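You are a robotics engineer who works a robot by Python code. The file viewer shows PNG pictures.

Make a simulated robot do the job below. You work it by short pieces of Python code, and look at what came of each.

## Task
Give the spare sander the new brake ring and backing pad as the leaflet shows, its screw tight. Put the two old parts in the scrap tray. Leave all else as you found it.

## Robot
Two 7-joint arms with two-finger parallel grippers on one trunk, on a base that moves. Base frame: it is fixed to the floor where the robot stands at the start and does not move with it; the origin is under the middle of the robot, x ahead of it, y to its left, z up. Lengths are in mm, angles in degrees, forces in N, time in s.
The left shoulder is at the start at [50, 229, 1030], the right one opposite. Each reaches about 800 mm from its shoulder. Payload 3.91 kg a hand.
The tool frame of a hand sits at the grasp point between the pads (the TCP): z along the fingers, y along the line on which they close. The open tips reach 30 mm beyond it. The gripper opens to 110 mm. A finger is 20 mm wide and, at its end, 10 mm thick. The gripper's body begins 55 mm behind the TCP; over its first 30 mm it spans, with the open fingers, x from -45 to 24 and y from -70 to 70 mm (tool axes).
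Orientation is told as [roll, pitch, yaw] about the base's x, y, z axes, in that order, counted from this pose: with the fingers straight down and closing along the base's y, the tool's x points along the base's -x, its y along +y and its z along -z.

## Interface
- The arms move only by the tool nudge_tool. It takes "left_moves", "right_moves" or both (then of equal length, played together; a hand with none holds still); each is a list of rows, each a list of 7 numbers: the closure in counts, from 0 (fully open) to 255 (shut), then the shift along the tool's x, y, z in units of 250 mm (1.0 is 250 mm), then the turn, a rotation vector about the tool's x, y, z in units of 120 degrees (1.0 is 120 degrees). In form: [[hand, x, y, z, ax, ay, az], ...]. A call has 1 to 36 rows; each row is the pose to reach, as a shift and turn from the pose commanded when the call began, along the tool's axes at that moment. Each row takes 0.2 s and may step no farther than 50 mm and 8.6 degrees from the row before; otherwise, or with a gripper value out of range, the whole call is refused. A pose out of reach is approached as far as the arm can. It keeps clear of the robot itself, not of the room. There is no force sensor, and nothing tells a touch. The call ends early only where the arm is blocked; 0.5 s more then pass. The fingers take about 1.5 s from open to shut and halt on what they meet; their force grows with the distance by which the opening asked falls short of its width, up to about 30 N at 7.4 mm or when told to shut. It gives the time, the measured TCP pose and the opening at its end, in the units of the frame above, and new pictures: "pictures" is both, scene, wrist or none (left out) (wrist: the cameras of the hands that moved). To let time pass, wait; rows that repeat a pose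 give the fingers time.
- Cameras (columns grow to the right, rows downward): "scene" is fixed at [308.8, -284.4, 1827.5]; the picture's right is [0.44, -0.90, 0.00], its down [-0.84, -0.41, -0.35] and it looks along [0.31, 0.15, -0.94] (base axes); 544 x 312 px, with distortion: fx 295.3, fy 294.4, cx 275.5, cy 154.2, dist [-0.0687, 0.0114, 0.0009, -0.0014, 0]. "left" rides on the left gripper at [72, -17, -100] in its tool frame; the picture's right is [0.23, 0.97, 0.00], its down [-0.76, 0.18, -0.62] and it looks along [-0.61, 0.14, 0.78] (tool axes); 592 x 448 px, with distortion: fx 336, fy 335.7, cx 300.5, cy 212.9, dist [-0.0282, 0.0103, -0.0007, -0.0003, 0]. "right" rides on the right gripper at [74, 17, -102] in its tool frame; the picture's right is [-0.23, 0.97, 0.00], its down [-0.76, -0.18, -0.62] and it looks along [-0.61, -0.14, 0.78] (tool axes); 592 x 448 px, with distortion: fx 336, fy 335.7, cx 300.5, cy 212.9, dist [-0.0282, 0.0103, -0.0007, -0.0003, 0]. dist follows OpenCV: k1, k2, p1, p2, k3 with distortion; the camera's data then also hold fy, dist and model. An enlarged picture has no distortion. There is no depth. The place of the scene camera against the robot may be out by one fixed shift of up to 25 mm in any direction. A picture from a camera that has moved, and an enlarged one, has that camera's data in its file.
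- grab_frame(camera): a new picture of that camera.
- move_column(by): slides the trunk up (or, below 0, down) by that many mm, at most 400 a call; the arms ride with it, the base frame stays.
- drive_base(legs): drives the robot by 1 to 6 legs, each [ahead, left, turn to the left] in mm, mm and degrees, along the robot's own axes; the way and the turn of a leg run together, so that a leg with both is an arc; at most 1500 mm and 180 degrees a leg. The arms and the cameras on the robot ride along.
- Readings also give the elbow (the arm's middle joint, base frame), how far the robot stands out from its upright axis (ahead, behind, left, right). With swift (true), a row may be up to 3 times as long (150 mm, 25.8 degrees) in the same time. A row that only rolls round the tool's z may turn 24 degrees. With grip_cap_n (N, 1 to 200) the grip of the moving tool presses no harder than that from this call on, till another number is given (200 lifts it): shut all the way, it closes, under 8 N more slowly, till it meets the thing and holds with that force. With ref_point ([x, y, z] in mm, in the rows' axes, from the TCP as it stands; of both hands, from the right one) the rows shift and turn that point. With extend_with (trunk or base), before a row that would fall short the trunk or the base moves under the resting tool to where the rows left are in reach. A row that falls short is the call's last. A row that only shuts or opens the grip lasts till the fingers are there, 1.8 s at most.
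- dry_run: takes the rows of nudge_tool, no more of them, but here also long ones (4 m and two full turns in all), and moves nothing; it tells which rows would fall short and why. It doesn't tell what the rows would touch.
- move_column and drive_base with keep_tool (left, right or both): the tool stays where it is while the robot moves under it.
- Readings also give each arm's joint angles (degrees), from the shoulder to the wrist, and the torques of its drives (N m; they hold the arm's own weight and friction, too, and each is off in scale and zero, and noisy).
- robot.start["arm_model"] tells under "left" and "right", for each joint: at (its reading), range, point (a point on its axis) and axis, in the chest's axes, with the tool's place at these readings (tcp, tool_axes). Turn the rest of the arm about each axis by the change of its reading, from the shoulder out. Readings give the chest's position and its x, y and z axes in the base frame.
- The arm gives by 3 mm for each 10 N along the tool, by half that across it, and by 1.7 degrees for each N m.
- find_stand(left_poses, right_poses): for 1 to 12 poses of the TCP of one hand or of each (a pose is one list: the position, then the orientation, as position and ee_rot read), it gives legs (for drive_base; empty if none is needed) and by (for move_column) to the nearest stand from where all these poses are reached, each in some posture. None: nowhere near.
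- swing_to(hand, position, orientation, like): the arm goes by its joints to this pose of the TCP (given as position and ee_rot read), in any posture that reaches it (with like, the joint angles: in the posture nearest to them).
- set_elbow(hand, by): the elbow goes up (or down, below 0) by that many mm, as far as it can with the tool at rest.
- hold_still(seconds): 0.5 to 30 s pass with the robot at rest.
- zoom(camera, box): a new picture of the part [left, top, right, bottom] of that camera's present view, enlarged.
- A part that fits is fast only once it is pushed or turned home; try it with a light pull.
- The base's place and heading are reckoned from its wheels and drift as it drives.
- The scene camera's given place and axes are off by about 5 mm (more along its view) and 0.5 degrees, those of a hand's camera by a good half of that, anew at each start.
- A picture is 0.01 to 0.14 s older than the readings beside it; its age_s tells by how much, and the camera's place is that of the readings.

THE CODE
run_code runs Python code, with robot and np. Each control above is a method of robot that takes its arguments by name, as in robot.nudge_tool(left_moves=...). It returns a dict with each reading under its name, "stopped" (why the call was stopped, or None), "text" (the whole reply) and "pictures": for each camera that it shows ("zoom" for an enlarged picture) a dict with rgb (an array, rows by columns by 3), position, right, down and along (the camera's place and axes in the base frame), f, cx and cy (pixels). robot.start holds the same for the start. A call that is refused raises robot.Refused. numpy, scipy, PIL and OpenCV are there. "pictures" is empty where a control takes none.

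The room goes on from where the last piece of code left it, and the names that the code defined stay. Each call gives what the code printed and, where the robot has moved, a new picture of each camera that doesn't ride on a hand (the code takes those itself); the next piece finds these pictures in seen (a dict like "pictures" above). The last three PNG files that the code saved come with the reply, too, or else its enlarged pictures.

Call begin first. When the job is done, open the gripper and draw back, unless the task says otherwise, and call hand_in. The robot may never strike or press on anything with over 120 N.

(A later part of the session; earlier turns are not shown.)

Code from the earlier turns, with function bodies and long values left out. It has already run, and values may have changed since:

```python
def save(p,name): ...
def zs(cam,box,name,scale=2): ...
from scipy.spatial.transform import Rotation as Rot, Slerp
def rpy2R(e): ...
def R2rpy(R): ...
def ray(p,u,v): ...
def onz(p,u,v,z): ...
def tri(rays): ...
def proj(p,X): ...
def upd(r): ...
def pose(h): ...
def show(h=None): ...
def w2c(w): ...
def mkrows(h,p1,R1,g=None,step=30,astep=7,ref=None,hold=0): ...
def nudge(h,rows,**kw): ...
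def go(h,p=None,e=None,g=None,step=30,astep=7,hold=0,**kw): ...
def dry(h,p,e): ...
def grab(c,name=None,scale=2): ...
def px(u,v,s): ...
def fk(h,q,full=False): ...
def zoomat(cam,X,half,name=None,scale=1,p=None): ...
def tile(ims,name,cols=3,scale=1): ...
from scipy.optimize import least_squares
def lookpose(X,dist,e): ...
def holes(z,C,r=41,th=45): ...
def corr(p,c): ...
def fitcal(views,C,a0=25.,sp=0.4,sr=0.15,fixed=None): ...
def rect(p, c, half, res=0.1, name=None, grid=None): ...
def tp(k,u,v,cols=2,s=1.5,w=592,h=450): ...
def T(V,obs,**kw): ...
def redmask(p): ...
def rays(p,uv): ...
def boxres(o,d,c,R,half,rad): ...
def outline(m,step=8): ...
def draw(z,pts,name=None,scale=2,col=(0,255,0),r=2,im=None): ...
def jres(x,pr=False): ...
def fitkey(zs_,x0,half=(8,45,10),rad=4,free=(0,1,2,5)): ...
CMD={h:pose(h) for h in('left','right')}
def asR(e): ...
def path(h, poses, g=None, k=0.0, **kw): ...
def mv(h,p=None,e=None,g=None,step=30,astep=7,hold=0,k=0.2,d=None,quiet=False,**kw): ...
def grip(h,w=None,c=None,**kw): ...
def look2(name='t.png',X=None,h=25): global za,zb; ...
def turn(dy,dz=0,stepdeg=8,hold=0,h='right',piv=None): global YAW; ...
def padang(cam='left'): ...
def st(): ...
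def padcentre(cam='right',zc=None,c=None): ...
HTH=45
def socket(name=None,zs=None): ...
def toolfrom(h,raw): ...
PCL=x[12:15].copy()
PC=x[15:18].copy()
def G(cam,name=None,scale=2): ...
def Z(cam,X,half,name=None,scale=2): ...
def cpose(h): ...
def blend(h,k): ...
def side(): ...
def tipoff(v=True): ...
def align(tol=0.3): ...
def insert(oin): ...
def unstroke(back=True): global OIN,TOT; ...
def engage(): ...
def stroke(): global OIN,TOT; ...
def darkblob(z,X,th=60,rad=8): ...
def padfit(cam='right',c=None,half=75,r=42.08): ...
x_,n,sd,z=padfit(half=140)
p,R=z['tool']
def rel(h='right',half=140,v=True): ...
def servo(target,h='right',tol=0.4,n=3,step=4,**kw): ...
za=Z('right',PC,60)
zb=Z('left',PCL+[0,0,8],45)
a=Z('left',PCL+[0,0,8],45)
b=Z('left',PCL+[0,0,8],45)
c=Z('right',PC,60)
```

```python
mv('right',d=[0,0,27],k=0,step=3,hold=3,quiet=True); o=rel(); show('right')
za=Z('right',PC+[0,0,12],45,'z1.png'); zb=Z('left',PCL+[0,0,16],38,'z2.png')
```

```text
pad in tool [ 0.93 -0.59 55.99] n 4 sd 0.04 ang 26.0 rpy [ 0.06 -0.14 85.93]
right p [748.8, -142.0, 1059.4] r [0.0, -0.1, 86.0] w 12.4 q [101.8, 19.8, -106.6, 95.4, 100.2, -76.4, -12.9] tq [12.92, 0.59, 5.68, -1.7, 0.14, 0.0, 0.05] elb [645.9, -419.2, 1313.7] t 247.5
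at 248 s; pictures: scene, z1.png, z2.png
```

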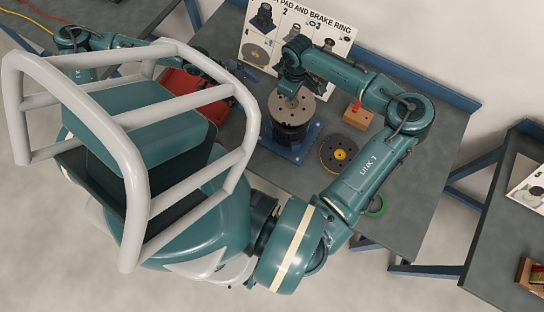

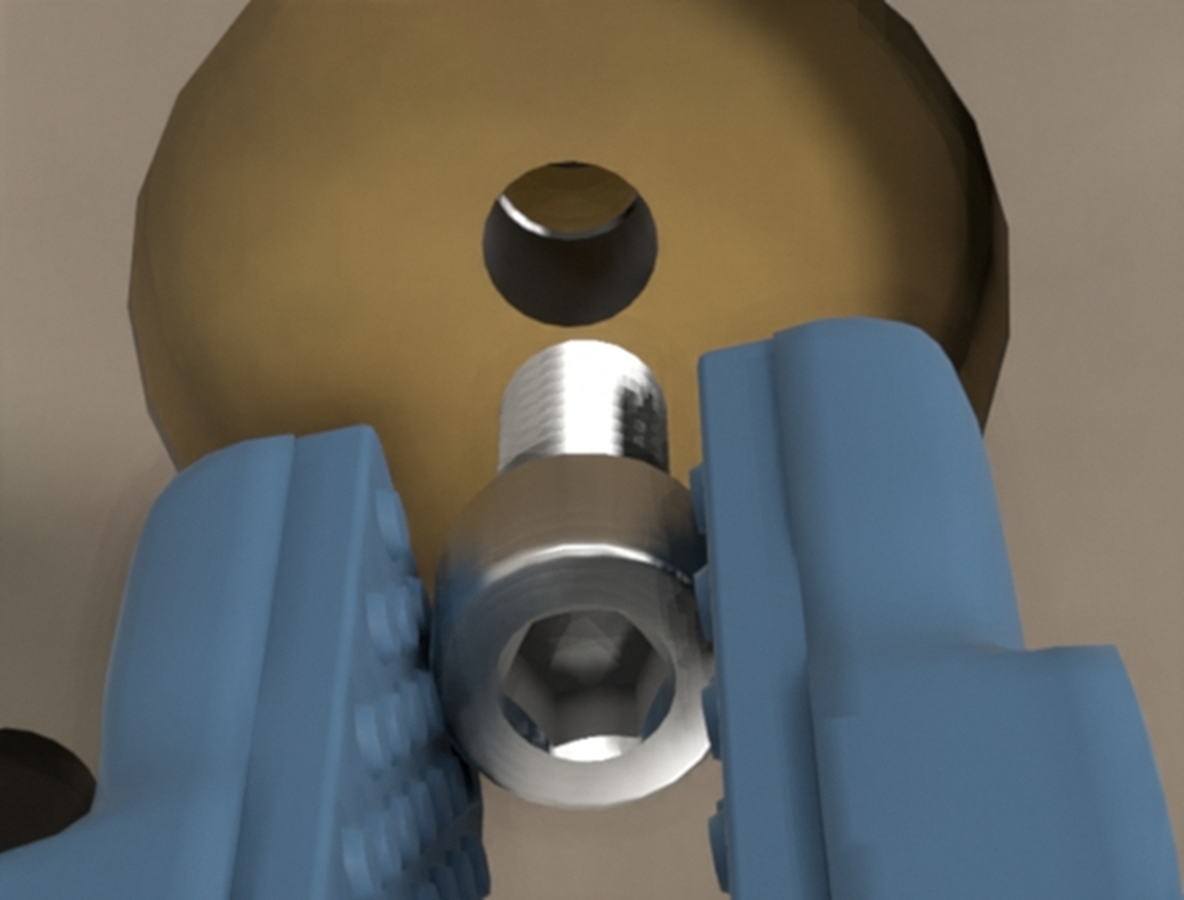

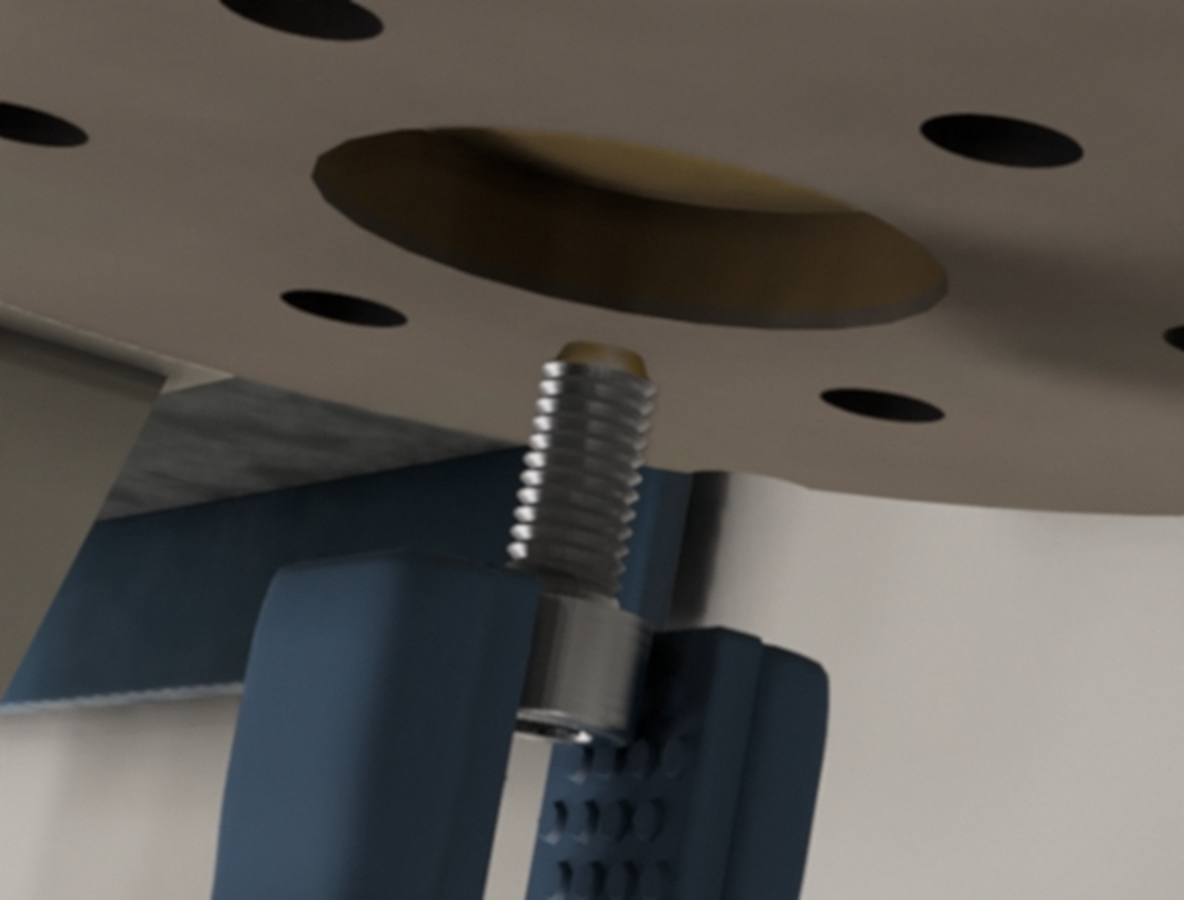

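```python
p,R=za['tool']
def ontool(z,u,v,tz):
    p,R=z['tool']; o,d=ray(z,u,v); o=R.T@(o-p); d=R.T@d; return o+d*(tz-o[2])/d[2]
print(ontool(za,*px(586,683,2),21.1),ontool(za,*px(583,416,2),45.5),ontool(za,*px(570,243,2),65))
for a,b in [((586,683),(565,722)),((583,416),(598,378))]:
    X,e=tri([ray(za,*px(*a,2)),ray(zb,*px(*b,2))]); print(R.T@(X-p),e)
print(onz(zb,*px(602,352,2),1011)) 
mv('right',d=[0,0,30],k=0)
mv('right',[880,-390,1080],[0,0,86],k=0.3)
mv('right',[911.8,-392,960],[0,0,86],k=0.3)
mv('right',[911.8,-386,925],[0,0,86],k=0.3,step=15,hold=2); show('right')
G('right','r.png')
```

```text
[ 0.58  0.18 21.1 ] [ 0.58  0.07 45.5 ] [ 0.81 -0.56 65.  ]
[-0.85 -1.07 22.17] [1.2612108682732937, 1.261210868273533]
[ 0.28 -0.36 45.59] [0.4692229991887465, 0.4692229991885472]
[ 749.26 -143.01 1011.  ]
right p [913.0, -385.9, 924.2] r [-0.1, 0.3, 86.1] w 12.4 q [81.2, 26.1, -106.1, 43.4, 99.0, -70.6, -68.8] tq [15.91, 1.23, 3.66, -1.45, 0.14, 0.03, 0.03] elb [634.2, -450.1, 1209.7] t 253.8
at 254 s; pictures: scene, r.png
```

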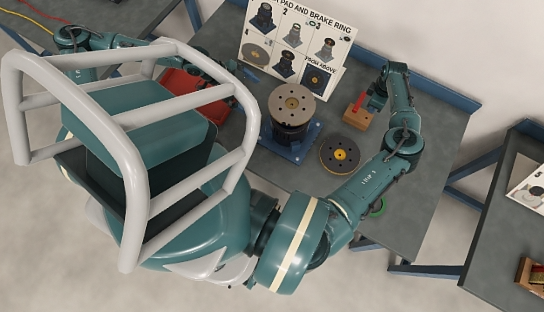

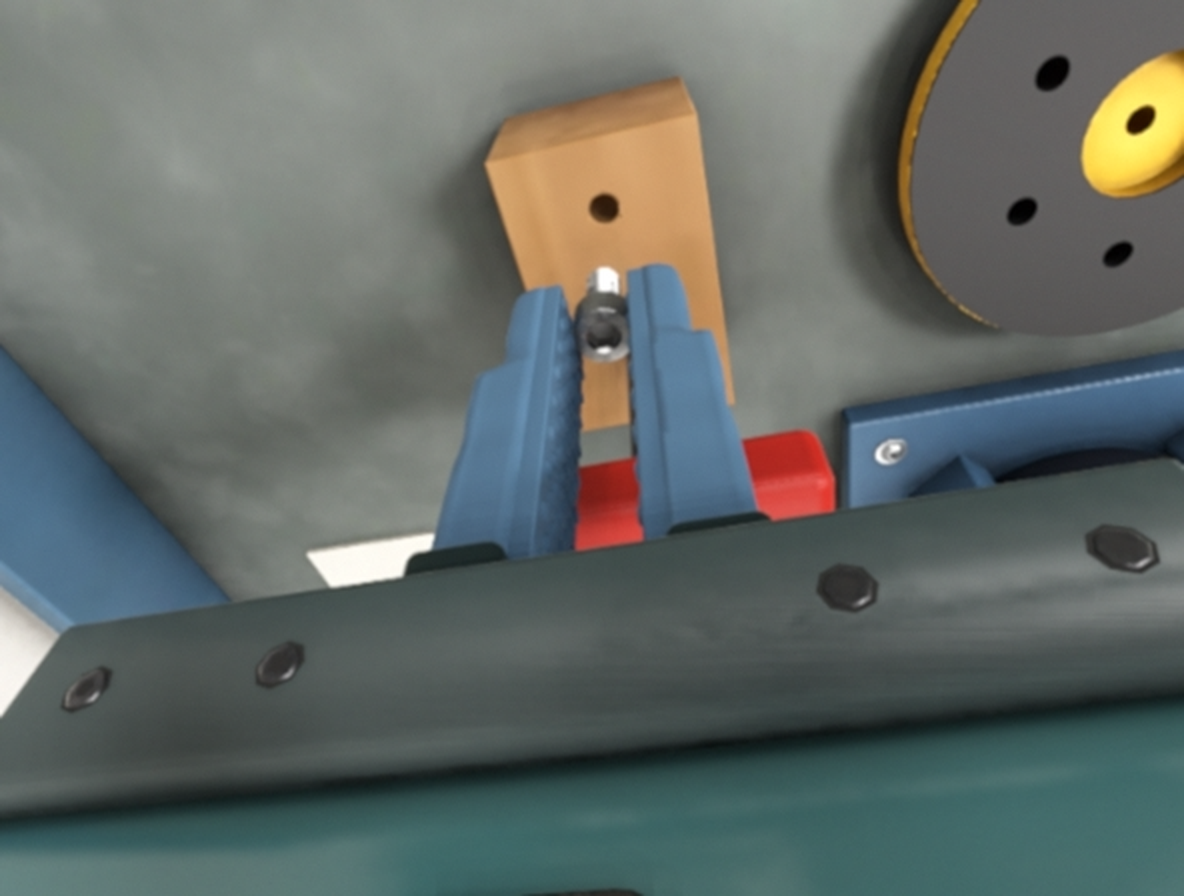

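```python
STIP=np.array([0.55,0.1,47.])
mv('right',[911.6,-386,890],[0,0,86],k=0,step=10,hold=3); show('right')
z=Z('right',[911.6,-392,829.6],80); p,R=z['tool']; draw(z,[p+R@STIP,np.r_[(p+R@STIP)[:2],829.6]],'z1.png'); print(p)
```

```text
mv: off by [ 1.8  0.7 -0.6] 0.2
right p [913.4, -385.3, 889.4] r [-0.1, 0.2, 86.1] w 12.4 q [76.7, 22.7, -104.8, 36.3, 98.7, -68.3, -72.2] tq [16.26, 1.66, 2.94, -1.5, 0.11, -0.04, 0.05] elb [637.0, -431.5, 1187.2] t 255.2
[ 911.18 -385.34  890.42]
at 255 s; pictures: scene, z1.png
```

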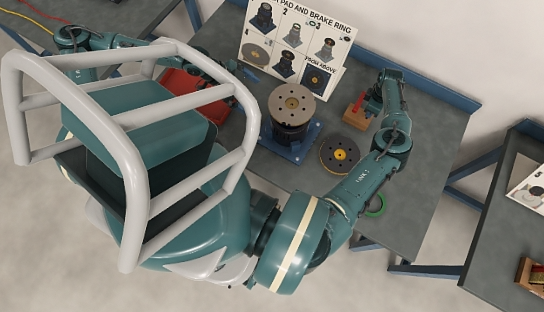

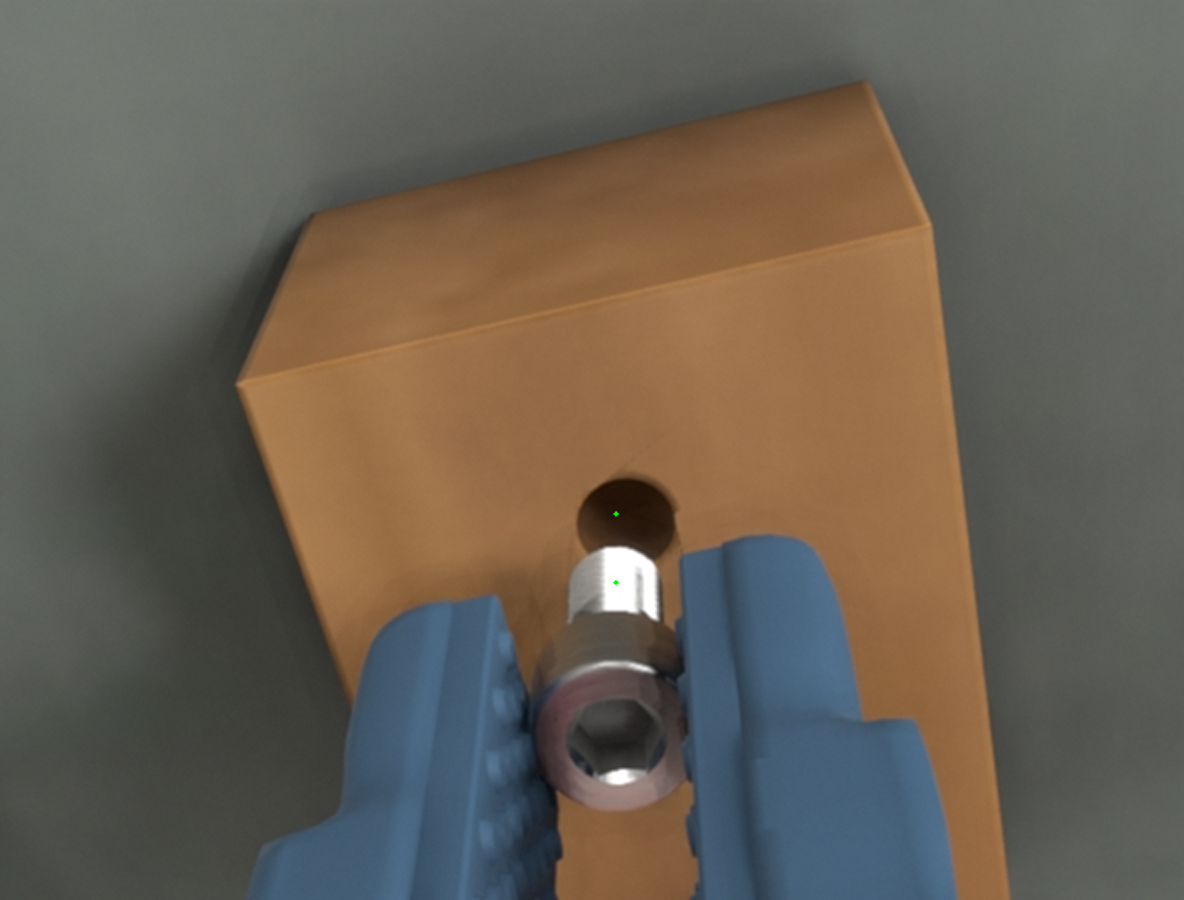

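```python
def blockfit(z,c1,c2,hc,W=60.):
    from scipy.optimize import brentq
    zz=brentq(lambda zz: np.linalg.norm(onz(z,*c1,zz)-onz(z,*c2,zz))-W,800,860)
    h=onz(z,*hc,zz); p,R=z['tool']; o=R.T@(h-p); print('z',zz,'hole',h,'in tool',o); return o
for zz in(828,829.6,831): print(zz,np.linalg.norm(onz(z,*px(237,385,2),zz)-onz(z,*px(932,223,2),zz)))
o=blockfit(z,px(237,385,2),px(932,223,2),px(627,523,2))
mv('right',d=CMD['right'][1]@(o-STIP-[0,0,4]),k=0,step=4,hold=3,quiet=True)
z=Z('right',[911.6,-392,829.6],80); p,R=z['tool']; draw(z,[p+R@STIP,p+R@(STIP+[0,0,4])],'z1.png'); print(p)
```

```text
828 61.158641197948846
829.6 60.55318662043933
831 60.023413865118584
z 831.0618744751156 hole [ 910.17 -385.49  831.06] in tool [ 0.05  1.06 59.36]
[ 911.39 -385.23  881.72]
at 257 s; pictures: scene, z1.png
```

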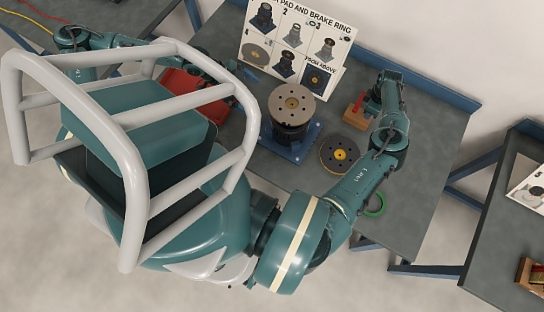

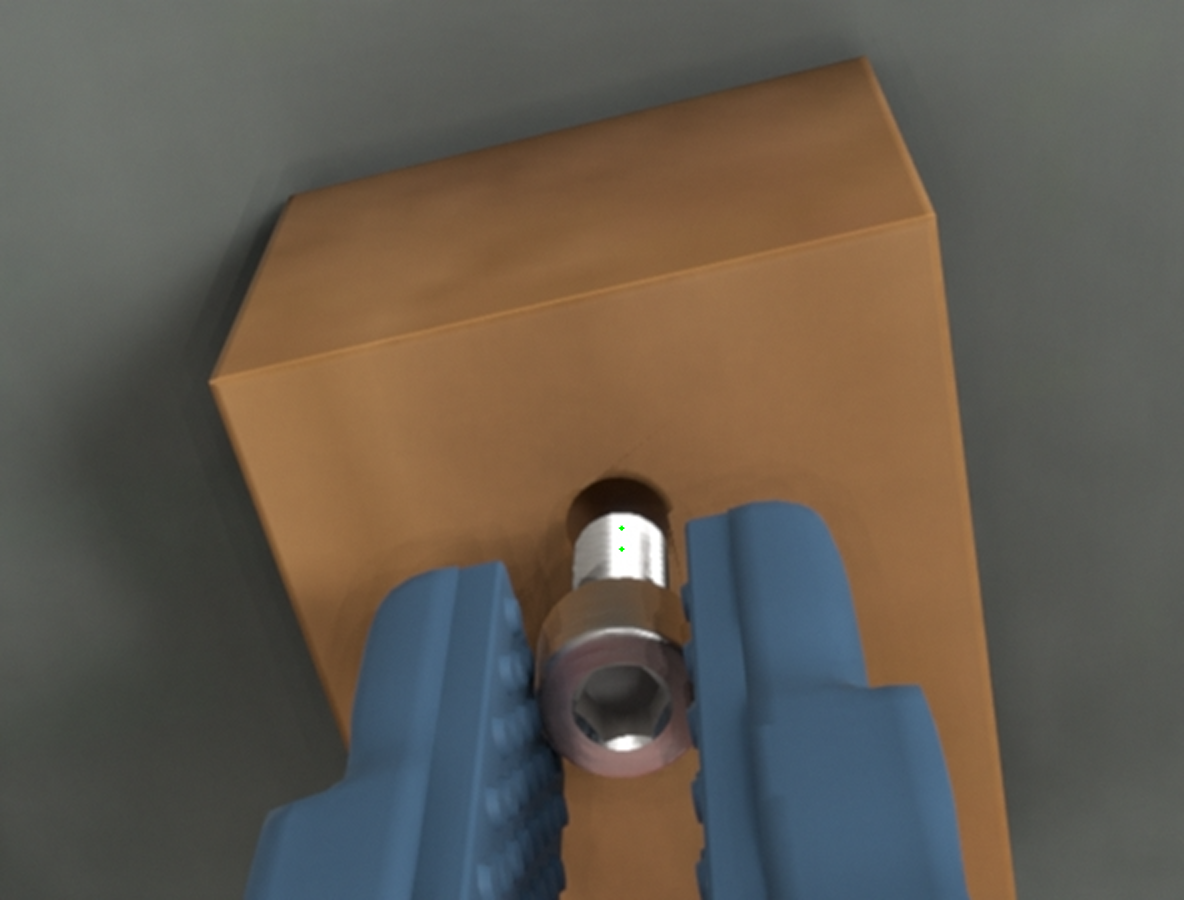

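```python
o=blockfit(z,px(210,382,2),px(936,213,2),px(619,524,2))
mv('right',d=CMD['right'][1]@np.r_[(o-STIP)[:2]*0.6,10],k=0,step=2.5,hold=3,quiet=True); show('right')
z=Z('right',[911.6,-392,829.6],80,'z1.png')
```

```text
z 830.5373771337727 hole [ 911.21 -385.82  830.54] in tool [ 0.86 -0.04 51.17]
right p [912.1, -385.0, 872.4] r [0.2, -0.2, 86.1] w 12.4 q [74.8, 20.2, -106.5, 31.3, 101.6, -66.7, -75.0] tq [15.74, 1.47, 2.86, -1.9, 0.12, -0.01, 0.03] elb [638.0, -417.0, 1178.7] t 258.2
at 258 s; pictures: scene, z1.png
```

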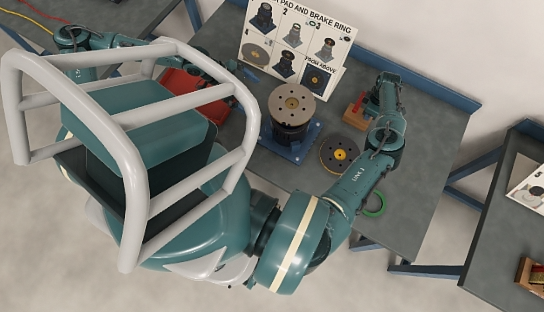

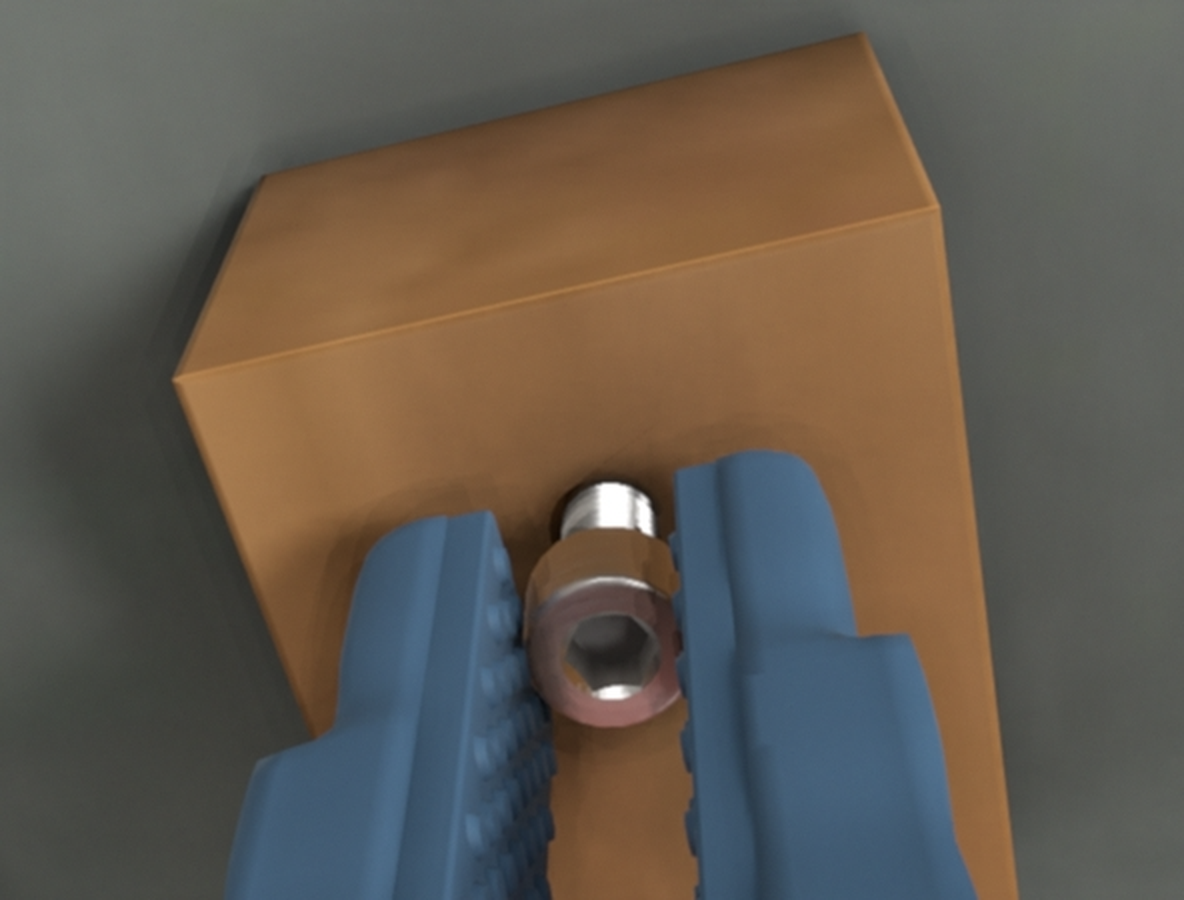

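```python
o=blockfit(z,px(173,380,2),px(941,206,2),px(606,529,2))
mv('right',d=[0,0,-4],k=0,step=2,hold=2,quiet=True); show('right'); a=Z('right',[911.6,-392,829.6],80)
mv('right',d=[0,0,-4],k=0,step=2,hold=2,quiet=True); show('right'); b=Z('right',[911.6,-392,829.6],80)
tile([a,b],'t.png',2,1.5)
```

```text
z 831.5796592893593 hole [ 912.3  -386.15  831.58] in tool [ 0.89 -0.18 40.79]
right p [912.6, -385.3, 868.1] r [0.2, -0.2, 86.1] w 12.4 q [74.2, 19.7, -106.2, 30.1, 101.7, -66.5, -75.7] tq [15.13, 0.71, 2.43, -1.83, 0.13, 0.0, 0.04] elb [634.7, -417.0, 1174.6] t 259.1
right p [911.8, -385.5, 862.8] r [0.2, -0.2, 86.1] w 12.4 q [73.6, 19.0, -106.0, 28.7, 101.7, -66.3, -76.4] tq [15.29, 0.44, 2.5, -2.05, 0.09, 0.06, 0.07] elb [638.4, -413.2, 1170.9] t 260.2
at 260 s; pictures: scene, t.png
```

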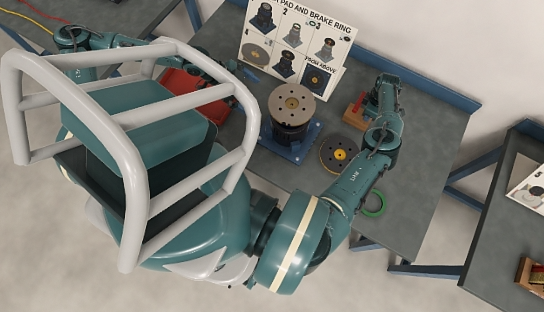

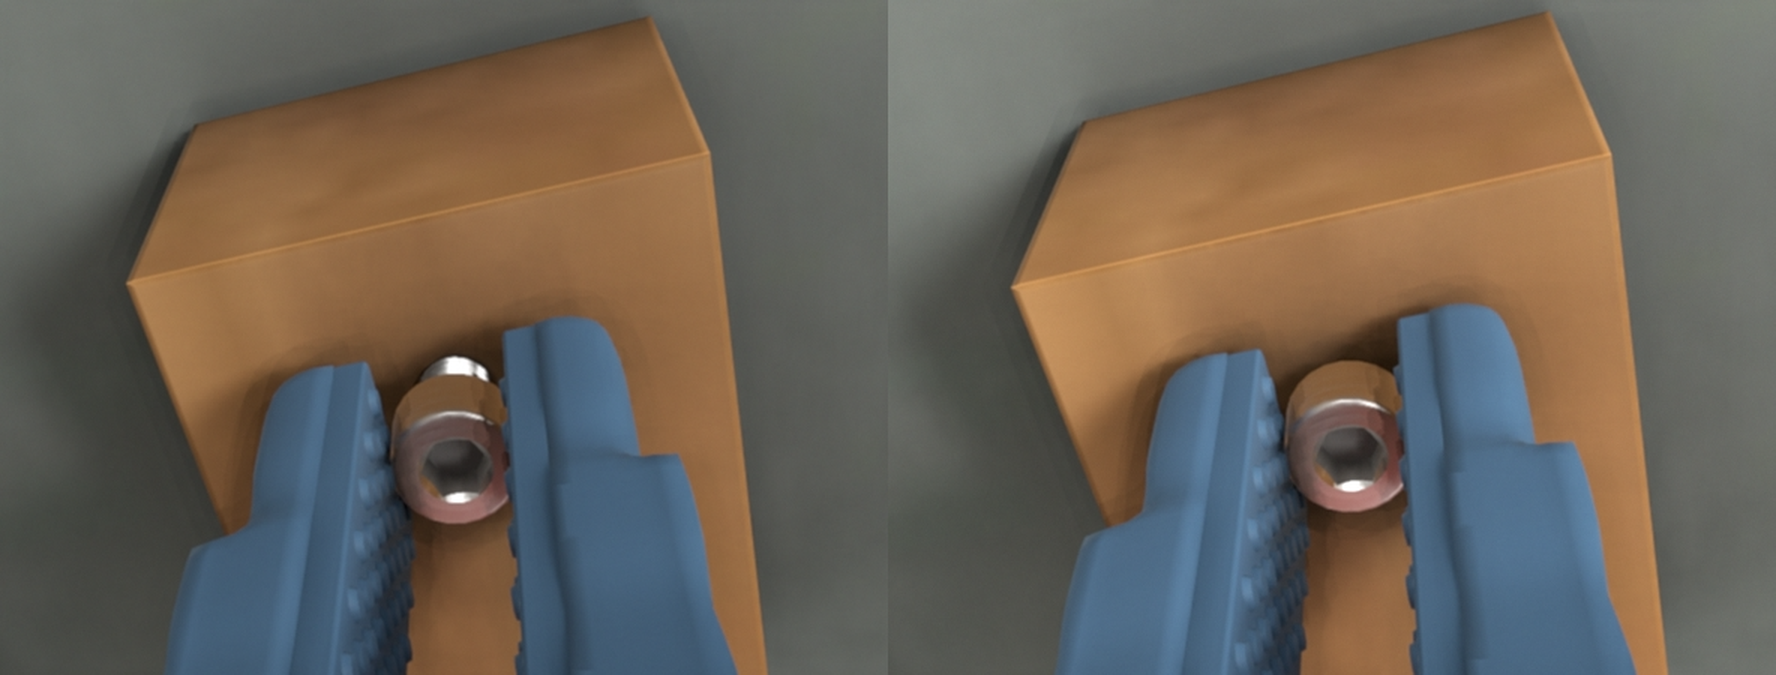

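```python
SCREW_PARK=(CMD['right'][0].copy(),CMD['right'][1].copy()); print(SCREW_PARK[0])
grip('right',w=22); a=Z('right',[911.6,-392,829.6],80)
mv('right',d=[0,0,30],k=0,step=6,hold=1); b=Z('right',[911.6,-392,829.6],80)
mv('right',d=[0,-6,70],k=0)
tile([a,b],'t.png',2,1.5)
```

```text
[ 910.75 -385.63  863.64]
right width 22.4
mv: off by [1.85 1.03 0.76] 0.3
at 264 s; pictures: scene, t.png
```

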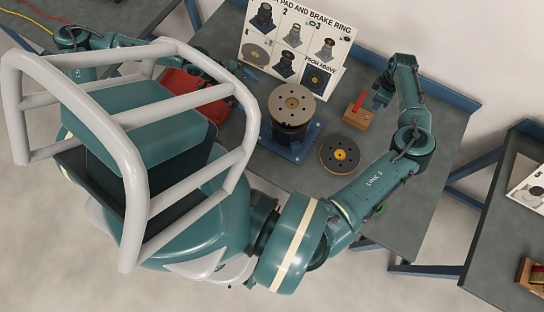

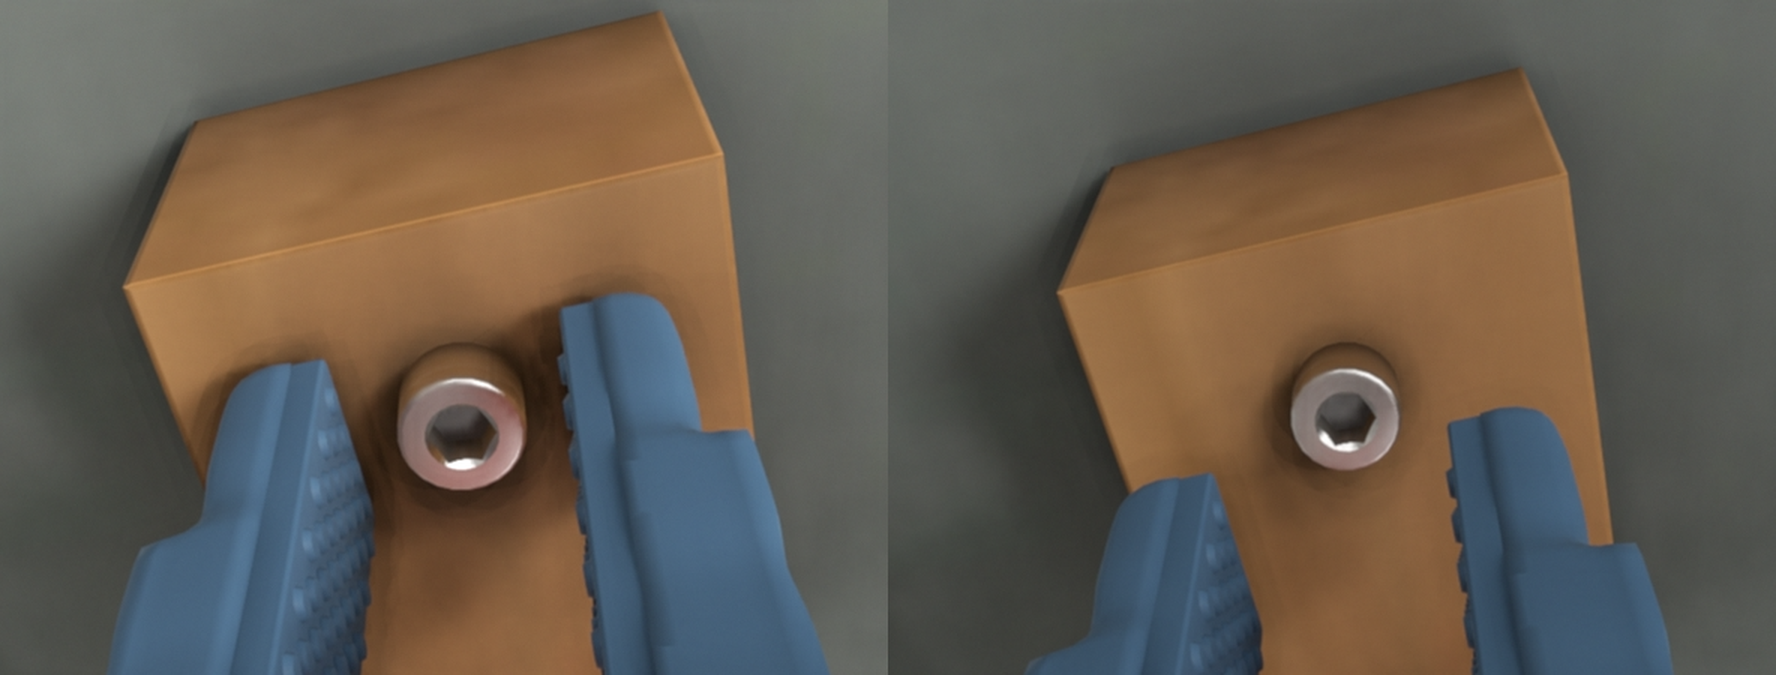

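```python
grip('right',c=0)
mv('right',[760,-400,1040],[0,-20,80],k=0.4)
mv('right',[700,-300,1030],[0,-42,70],k=0.4); show('right')
blend('left',0.8)
mv('left',[720,200,1040],[0,0,0],k=0.4,hold=2); T1=G('left'); 
mv('left',[760,320,1000],[0,0,-30],k=0.4,hold=2); T2=G('left'); show('left')
tile([T1,T2],'t.png',2,1.5)
```

```text
right width 110.0
mv: off by [0.7 2.1 1.5] 0.2
right p [700.7, -297.9, 1031.5] r [0.0, -42.0, 69.8] w 110.0 q [80.7, 74.7, -97.9, 122.1, 100.8, -39.1, -33.0] tq [6.83, 1.13, 5.37, 0.44, 0.4, 0.55, 0.02] elb [452.3, -626.0, 1242.4] t 268.8
left p [759.7, 320.8, 999.8] r [0.3, 0.1, -30.2] w 110.4 q [83.7, 68.7, -94.5, 90.0, 87.4, -79.6, -8.8] tq [12.5, 0.56, 4.99, 0.26, -0.1, -0.05, 0.05] elb [474.4, 410.2, 1245.0] t 273.4
at 273 s; pictures: scene, t.png
```

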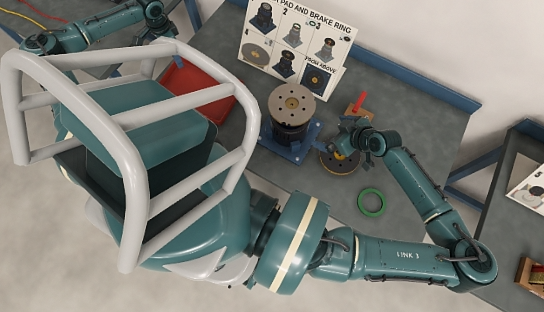

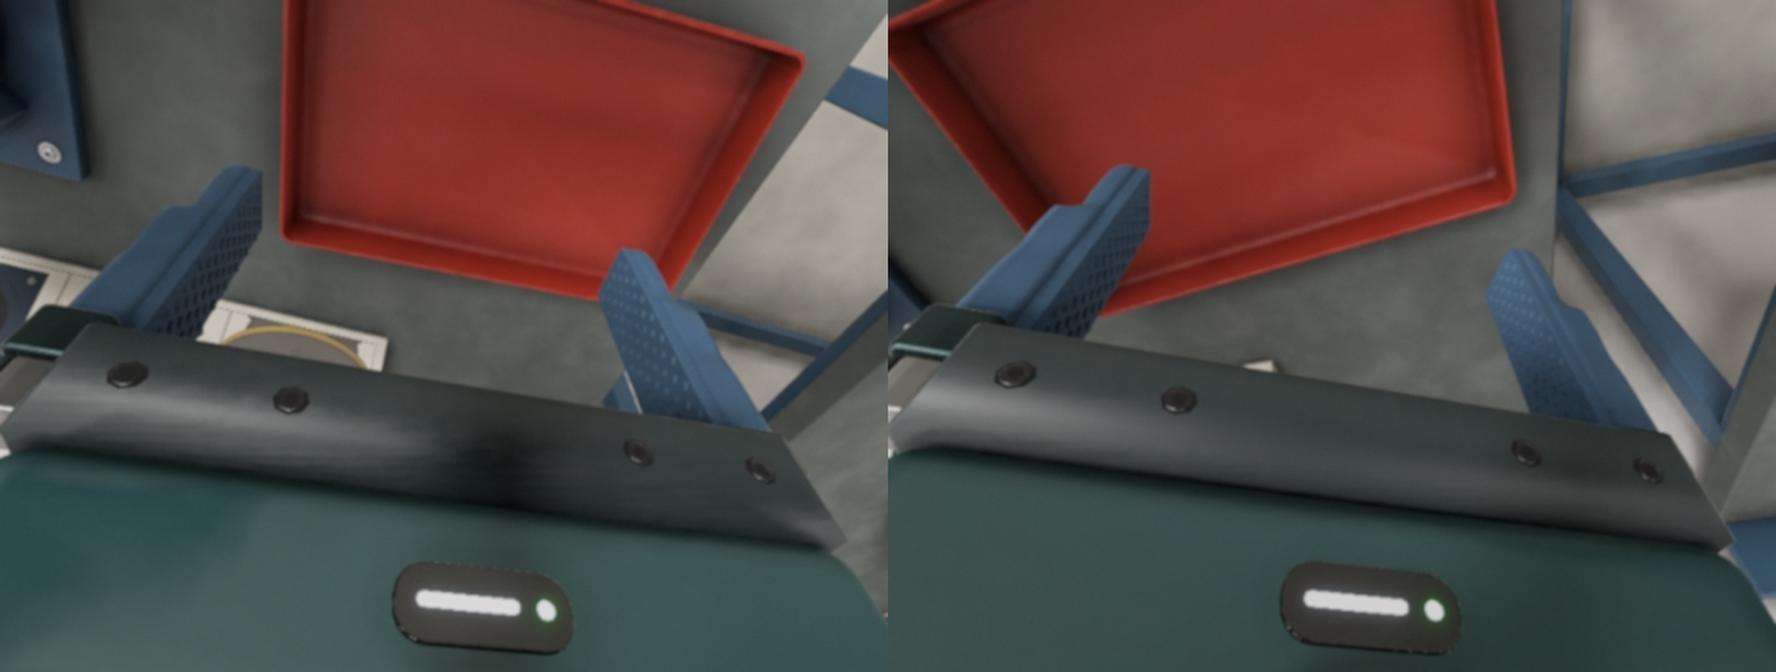

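```python
kw=dict(s=1.5,w=592,h=448)
T([T1,T2],[(0,390,339),(1,1276,361)],**kw)
for zz in (775,780,785):
    print(zz,[onz(T1,*tp(0,*uv,**kw),zz) for uv in [(300,216),(770,55)]],onz(T2,*tp(1,1494,175,**kw),zz),onz(T2,*tp(1,925,25,**kw),zz))
for zz in (805,810,815):
    print(zz,[onz(T1,*tp(0,*uv,**kw),zz) for uv in [(281,238),(805,60)]],onz(T2,*tp(1,1516,200,**kw),zz))
print(tri([ray(T1,*tp(0,49,153,**kw))]+[(np.array([836,-68.,0]),np.array([0,0,1.]))]))
mv('left',[740,100,1090],[0,0,10],k=0.3)
mv('left',[745,-130,1120],[0,0,20],k=0.3,hold=3)
x_,n,sd,z=padfit('left',half=150); print(x_,n,sd); rect(z,x_[:3],85,0.2,'z1.png',grid=20)
```

```text
[966.58 203.91 780.66] [0.89 0.89]
775 [array([856.39, 110.21, 775.  ]), array([657.52, 412.36, 775.  ])] [851.1  411.56 775.  ] [659.86 102.29 775.  ]
780 [array([853.55, 111.17, 780.  ]), array([657.32, 409.31, 780.  ])] [848.63 410.56 780.  ] [660.23 105.89 780.  ]
785 [array([850.71, 112.14, 785.  ]), array([657.13, 406.26, 785.  ])] [846.16 409.57 785.  ] [660.59 109.49 785.  ]
805 [array([861.92, 102.77, 805.  ]), array([653.31, 417.48, 805.  ])] [857.96 417.79 805.  ]
810 [array([858.75, 103.93, 810.  ]), array([653.15, 414.09, 810.  ])] [855.14 416.6  810.  ]
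815 [array([855.59, 105.09, 815.  ]), array([653. , 410.7, 815. ])] [852.31 415.41 815.  ]
(array([836.92, -67.28, 793.3 ]), [1.1720712924784857, 1.1720712924784078])
[ 749.43 -142.55 1002.45   26.15] 6 0.06034429830708195
at 278 s; pictures: scene, z1.png
```

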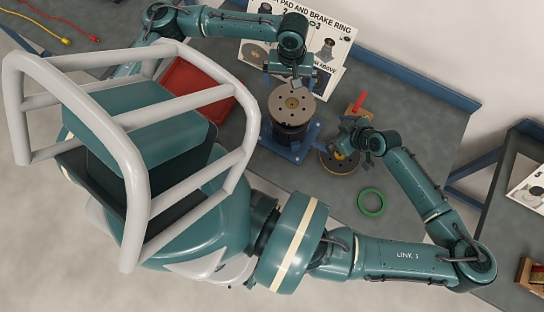

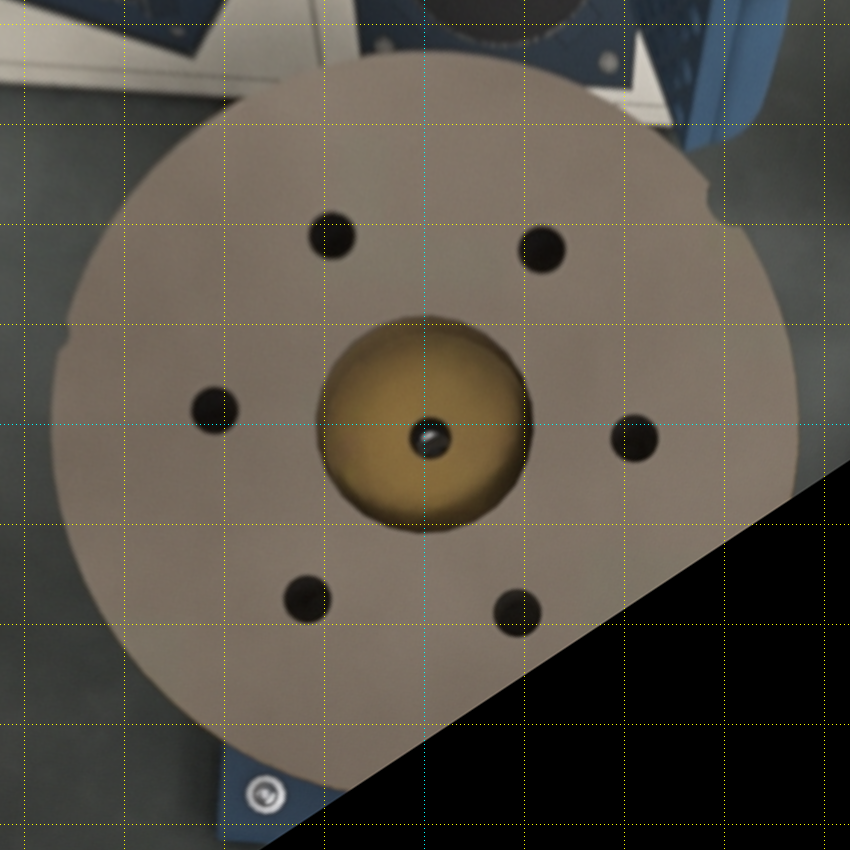

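```python
grip('left',w=70)
R=rpy2R([0,0,20]); mv('left',PCL-R@[0,-47.3,60],R,k=0.3,hold=3)
servo([0,-47.3,38],'left',n=1,half=180,step=8,tol=0.6)
servo([0,-47.3,22.5],'left',n=1,half=180,step=4); show('left')
a=G('left'); b=Z('right',PC+[0,20,5],90); tile([a,b],'t.png',2,1.5)
```

```text
left width 70.0
 pad in tool [  0.01 -47.7   59.91] n 5 sd 0.05 ang 26.3 rpy [-0.08 -0.16 20.17]
 pad in tool [  0.04 -47.76  37.57] n 5 sd 0.04 ang 26.2 rpy [-0.12 -0.14 20.12]
 pad in tool [  0.04 -47.75  37.55] n 5 sd 0.05 ang 26.2 rpy [-0.12 -0.14 20.12]
 pad in tool [  0.23 -47.15  22.8 ] n 5 sd 0.08 ang 26.2 rpy [-0.04 -0.11 20.14]
left p [733.3, -98.6, 1024.9] r [-0.1, -0.1, 20.0] w 70.0 q [84.5, 15.4, -91.2, 93.6, 84.4, -87.6, 98.1] tq [16.94, -0.05, 4.99, 0.62, 0.04, 0.02, -0.02] elb [650.9, 190.2, 1230.0] t 282.6
at 283 s; pictures: scene, t.png
```

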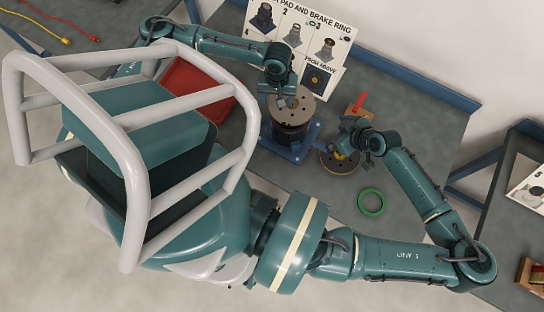

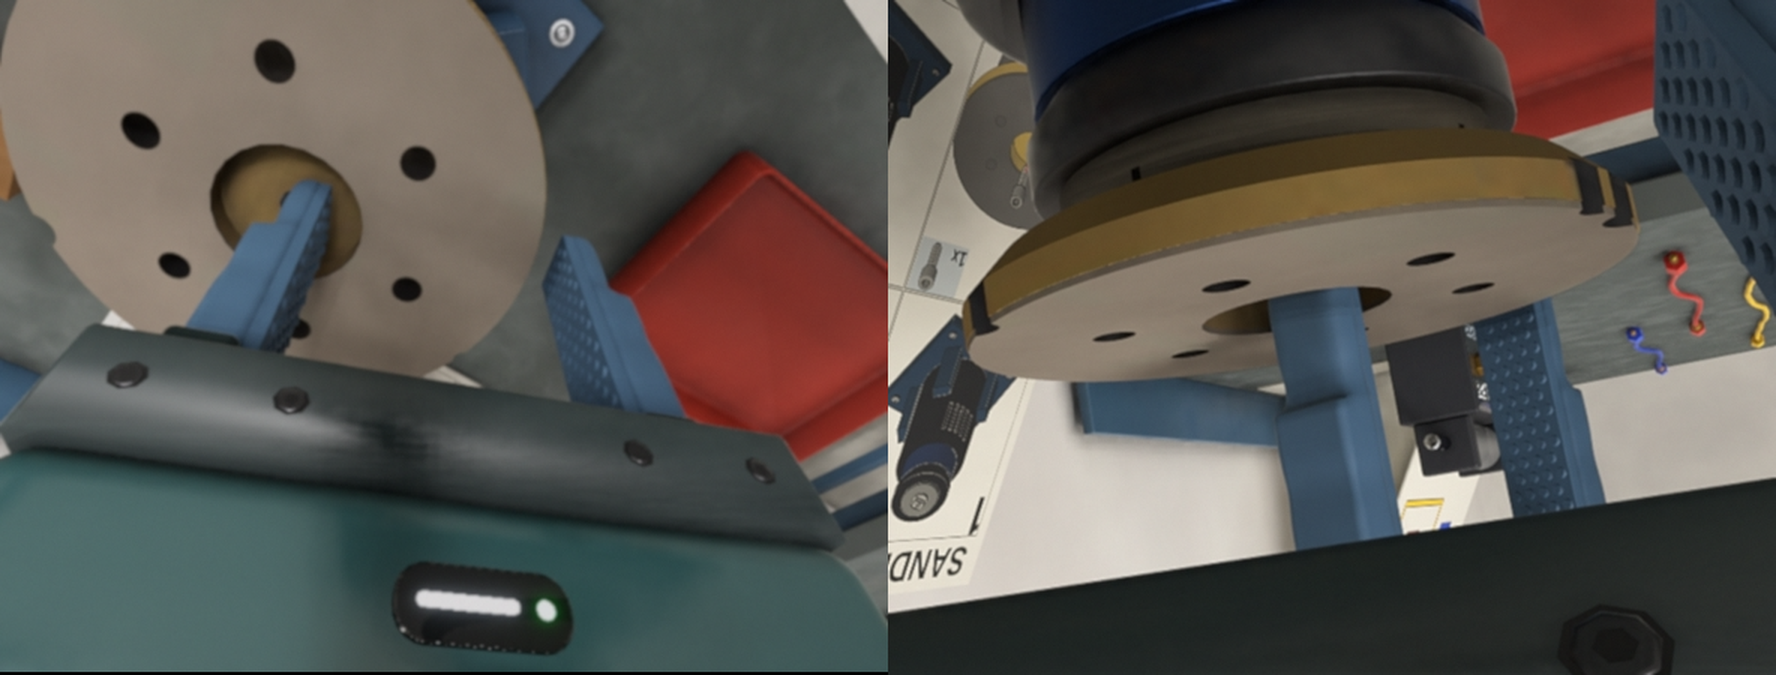

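```python
grip('left',w=58); grip('left',c=255); upd(robot.hold_still(seconds=0.5)); rel('left',180); show('left')
mv('left',d=[0,0,4],step=1.5,k=0,hold=3); rel('left',180); show('left')
a=Z('right',PC+[0,0,-5],90)
tile([a],'t.png',1,1.5)
```

```text
left width 57.9
left width 54.5
 pad in tool [  0.09 -47.51  22.89] n 5 sd 0.11 ang 26.3 rpy [-0.02 -0.11 20.11]
left p [733.2, -98.6, 1024.9] r [0.0, -0.1, 20.0] w 54.5 q [84.6, 15.4, -91.2, 93.6, 84.4, -87.6, 98.1] tq [15.92, 0.31, 5.33, 0.83, -0.01, 0.04, 0.0] elb [650.9, 190.2, 1230.0] t 284.7
 pad in tool [  0.09 -47.5   22.9 ] n 5 sd 0.14 ang 26.3 rpy [ 0.06 -0.17 20.12]
left p [733.1, -99.8, 1028.3] r [0.1, -0.2, 20.0] w 54.5 q [84.8, 15.3, -91.0, 93.6, 84.7, -88.1, 98.2] tq [16.35, 0.55, 5.71, 0.71, -0.01, 0.15, -0.04] elb [652.1, 190.1, 1231.2] t 286.0
at 286 s; pictures: scene, t.png
```

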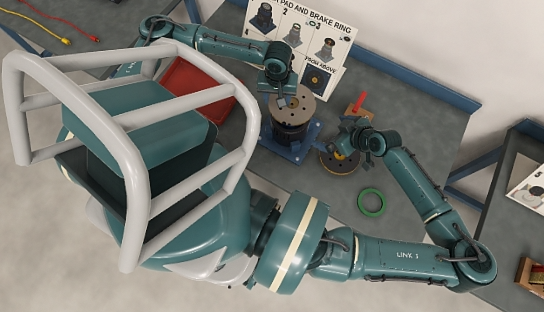

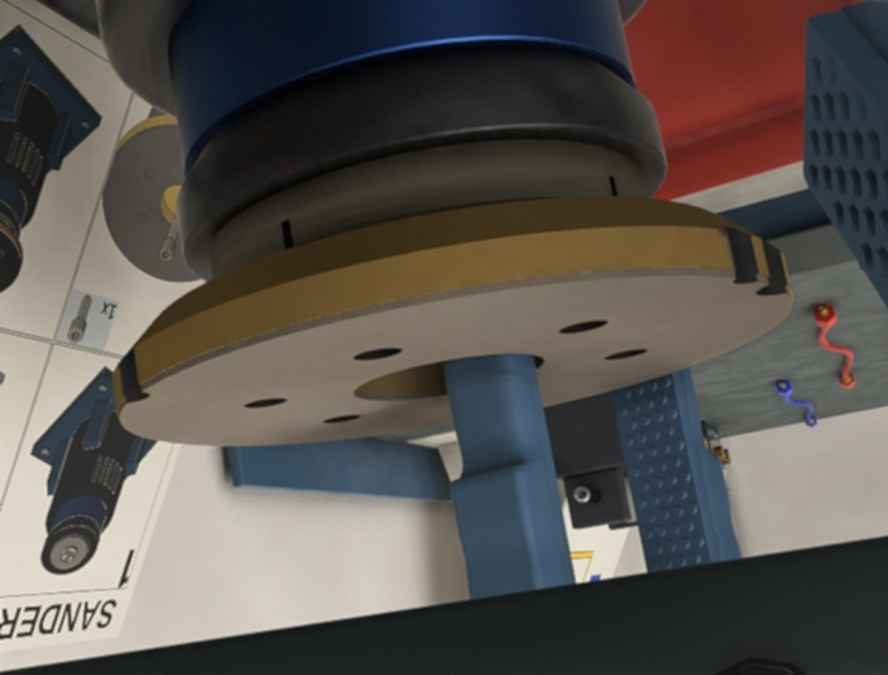

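```python
mv('left',d=[0,0,16],step=3,k=0); mv('left',d=[0,0,60],step=12,k=0,hold=1); rel_=None
a=Z('right',PC+[0,0,-20],70)
Rl=Rot.from_euler('x',-55,degrees=True).as_matrix()@rpy2R([0,0,20])
PADG=np.array([0.1,-47.5,22.9])
print(dry('left',np.array([748,-60,1090])-Rl@PADG,R2rpy(Rl)))
mv('left',np.array([748,-60,1090])-Rl@PADG,Rl,step=15,astep=5,k=0.3,hold=2); show('left')
mv('right',[715,-290,1090],[0,-48,75],k=0.3,hold=2)
b=Z('right',[748,-70,1080],80,'z2.png'); tile([a],'t.png',1,2)
```

```text
mv: off by [-0.24 -1.99  1.72] 0.1
every row is in reach
left p [731.3, -16.2, 1067.2] r [-53.4, 16.0, 11.8] w 54.5 q [58.7, 52.1, -65.8, 107.9, 111.8, -53.8, 58.3] tq [12.87, 1.88, 6.15, 1.75, 0.59, 0.61, -0.04] elb [528.1, 356.1, 1159.3] t 291.7
mv: off by [ 2.1 -0.8 -0.7] 0.3
at 293 s; pictures: scene, z2.png, t.png
```

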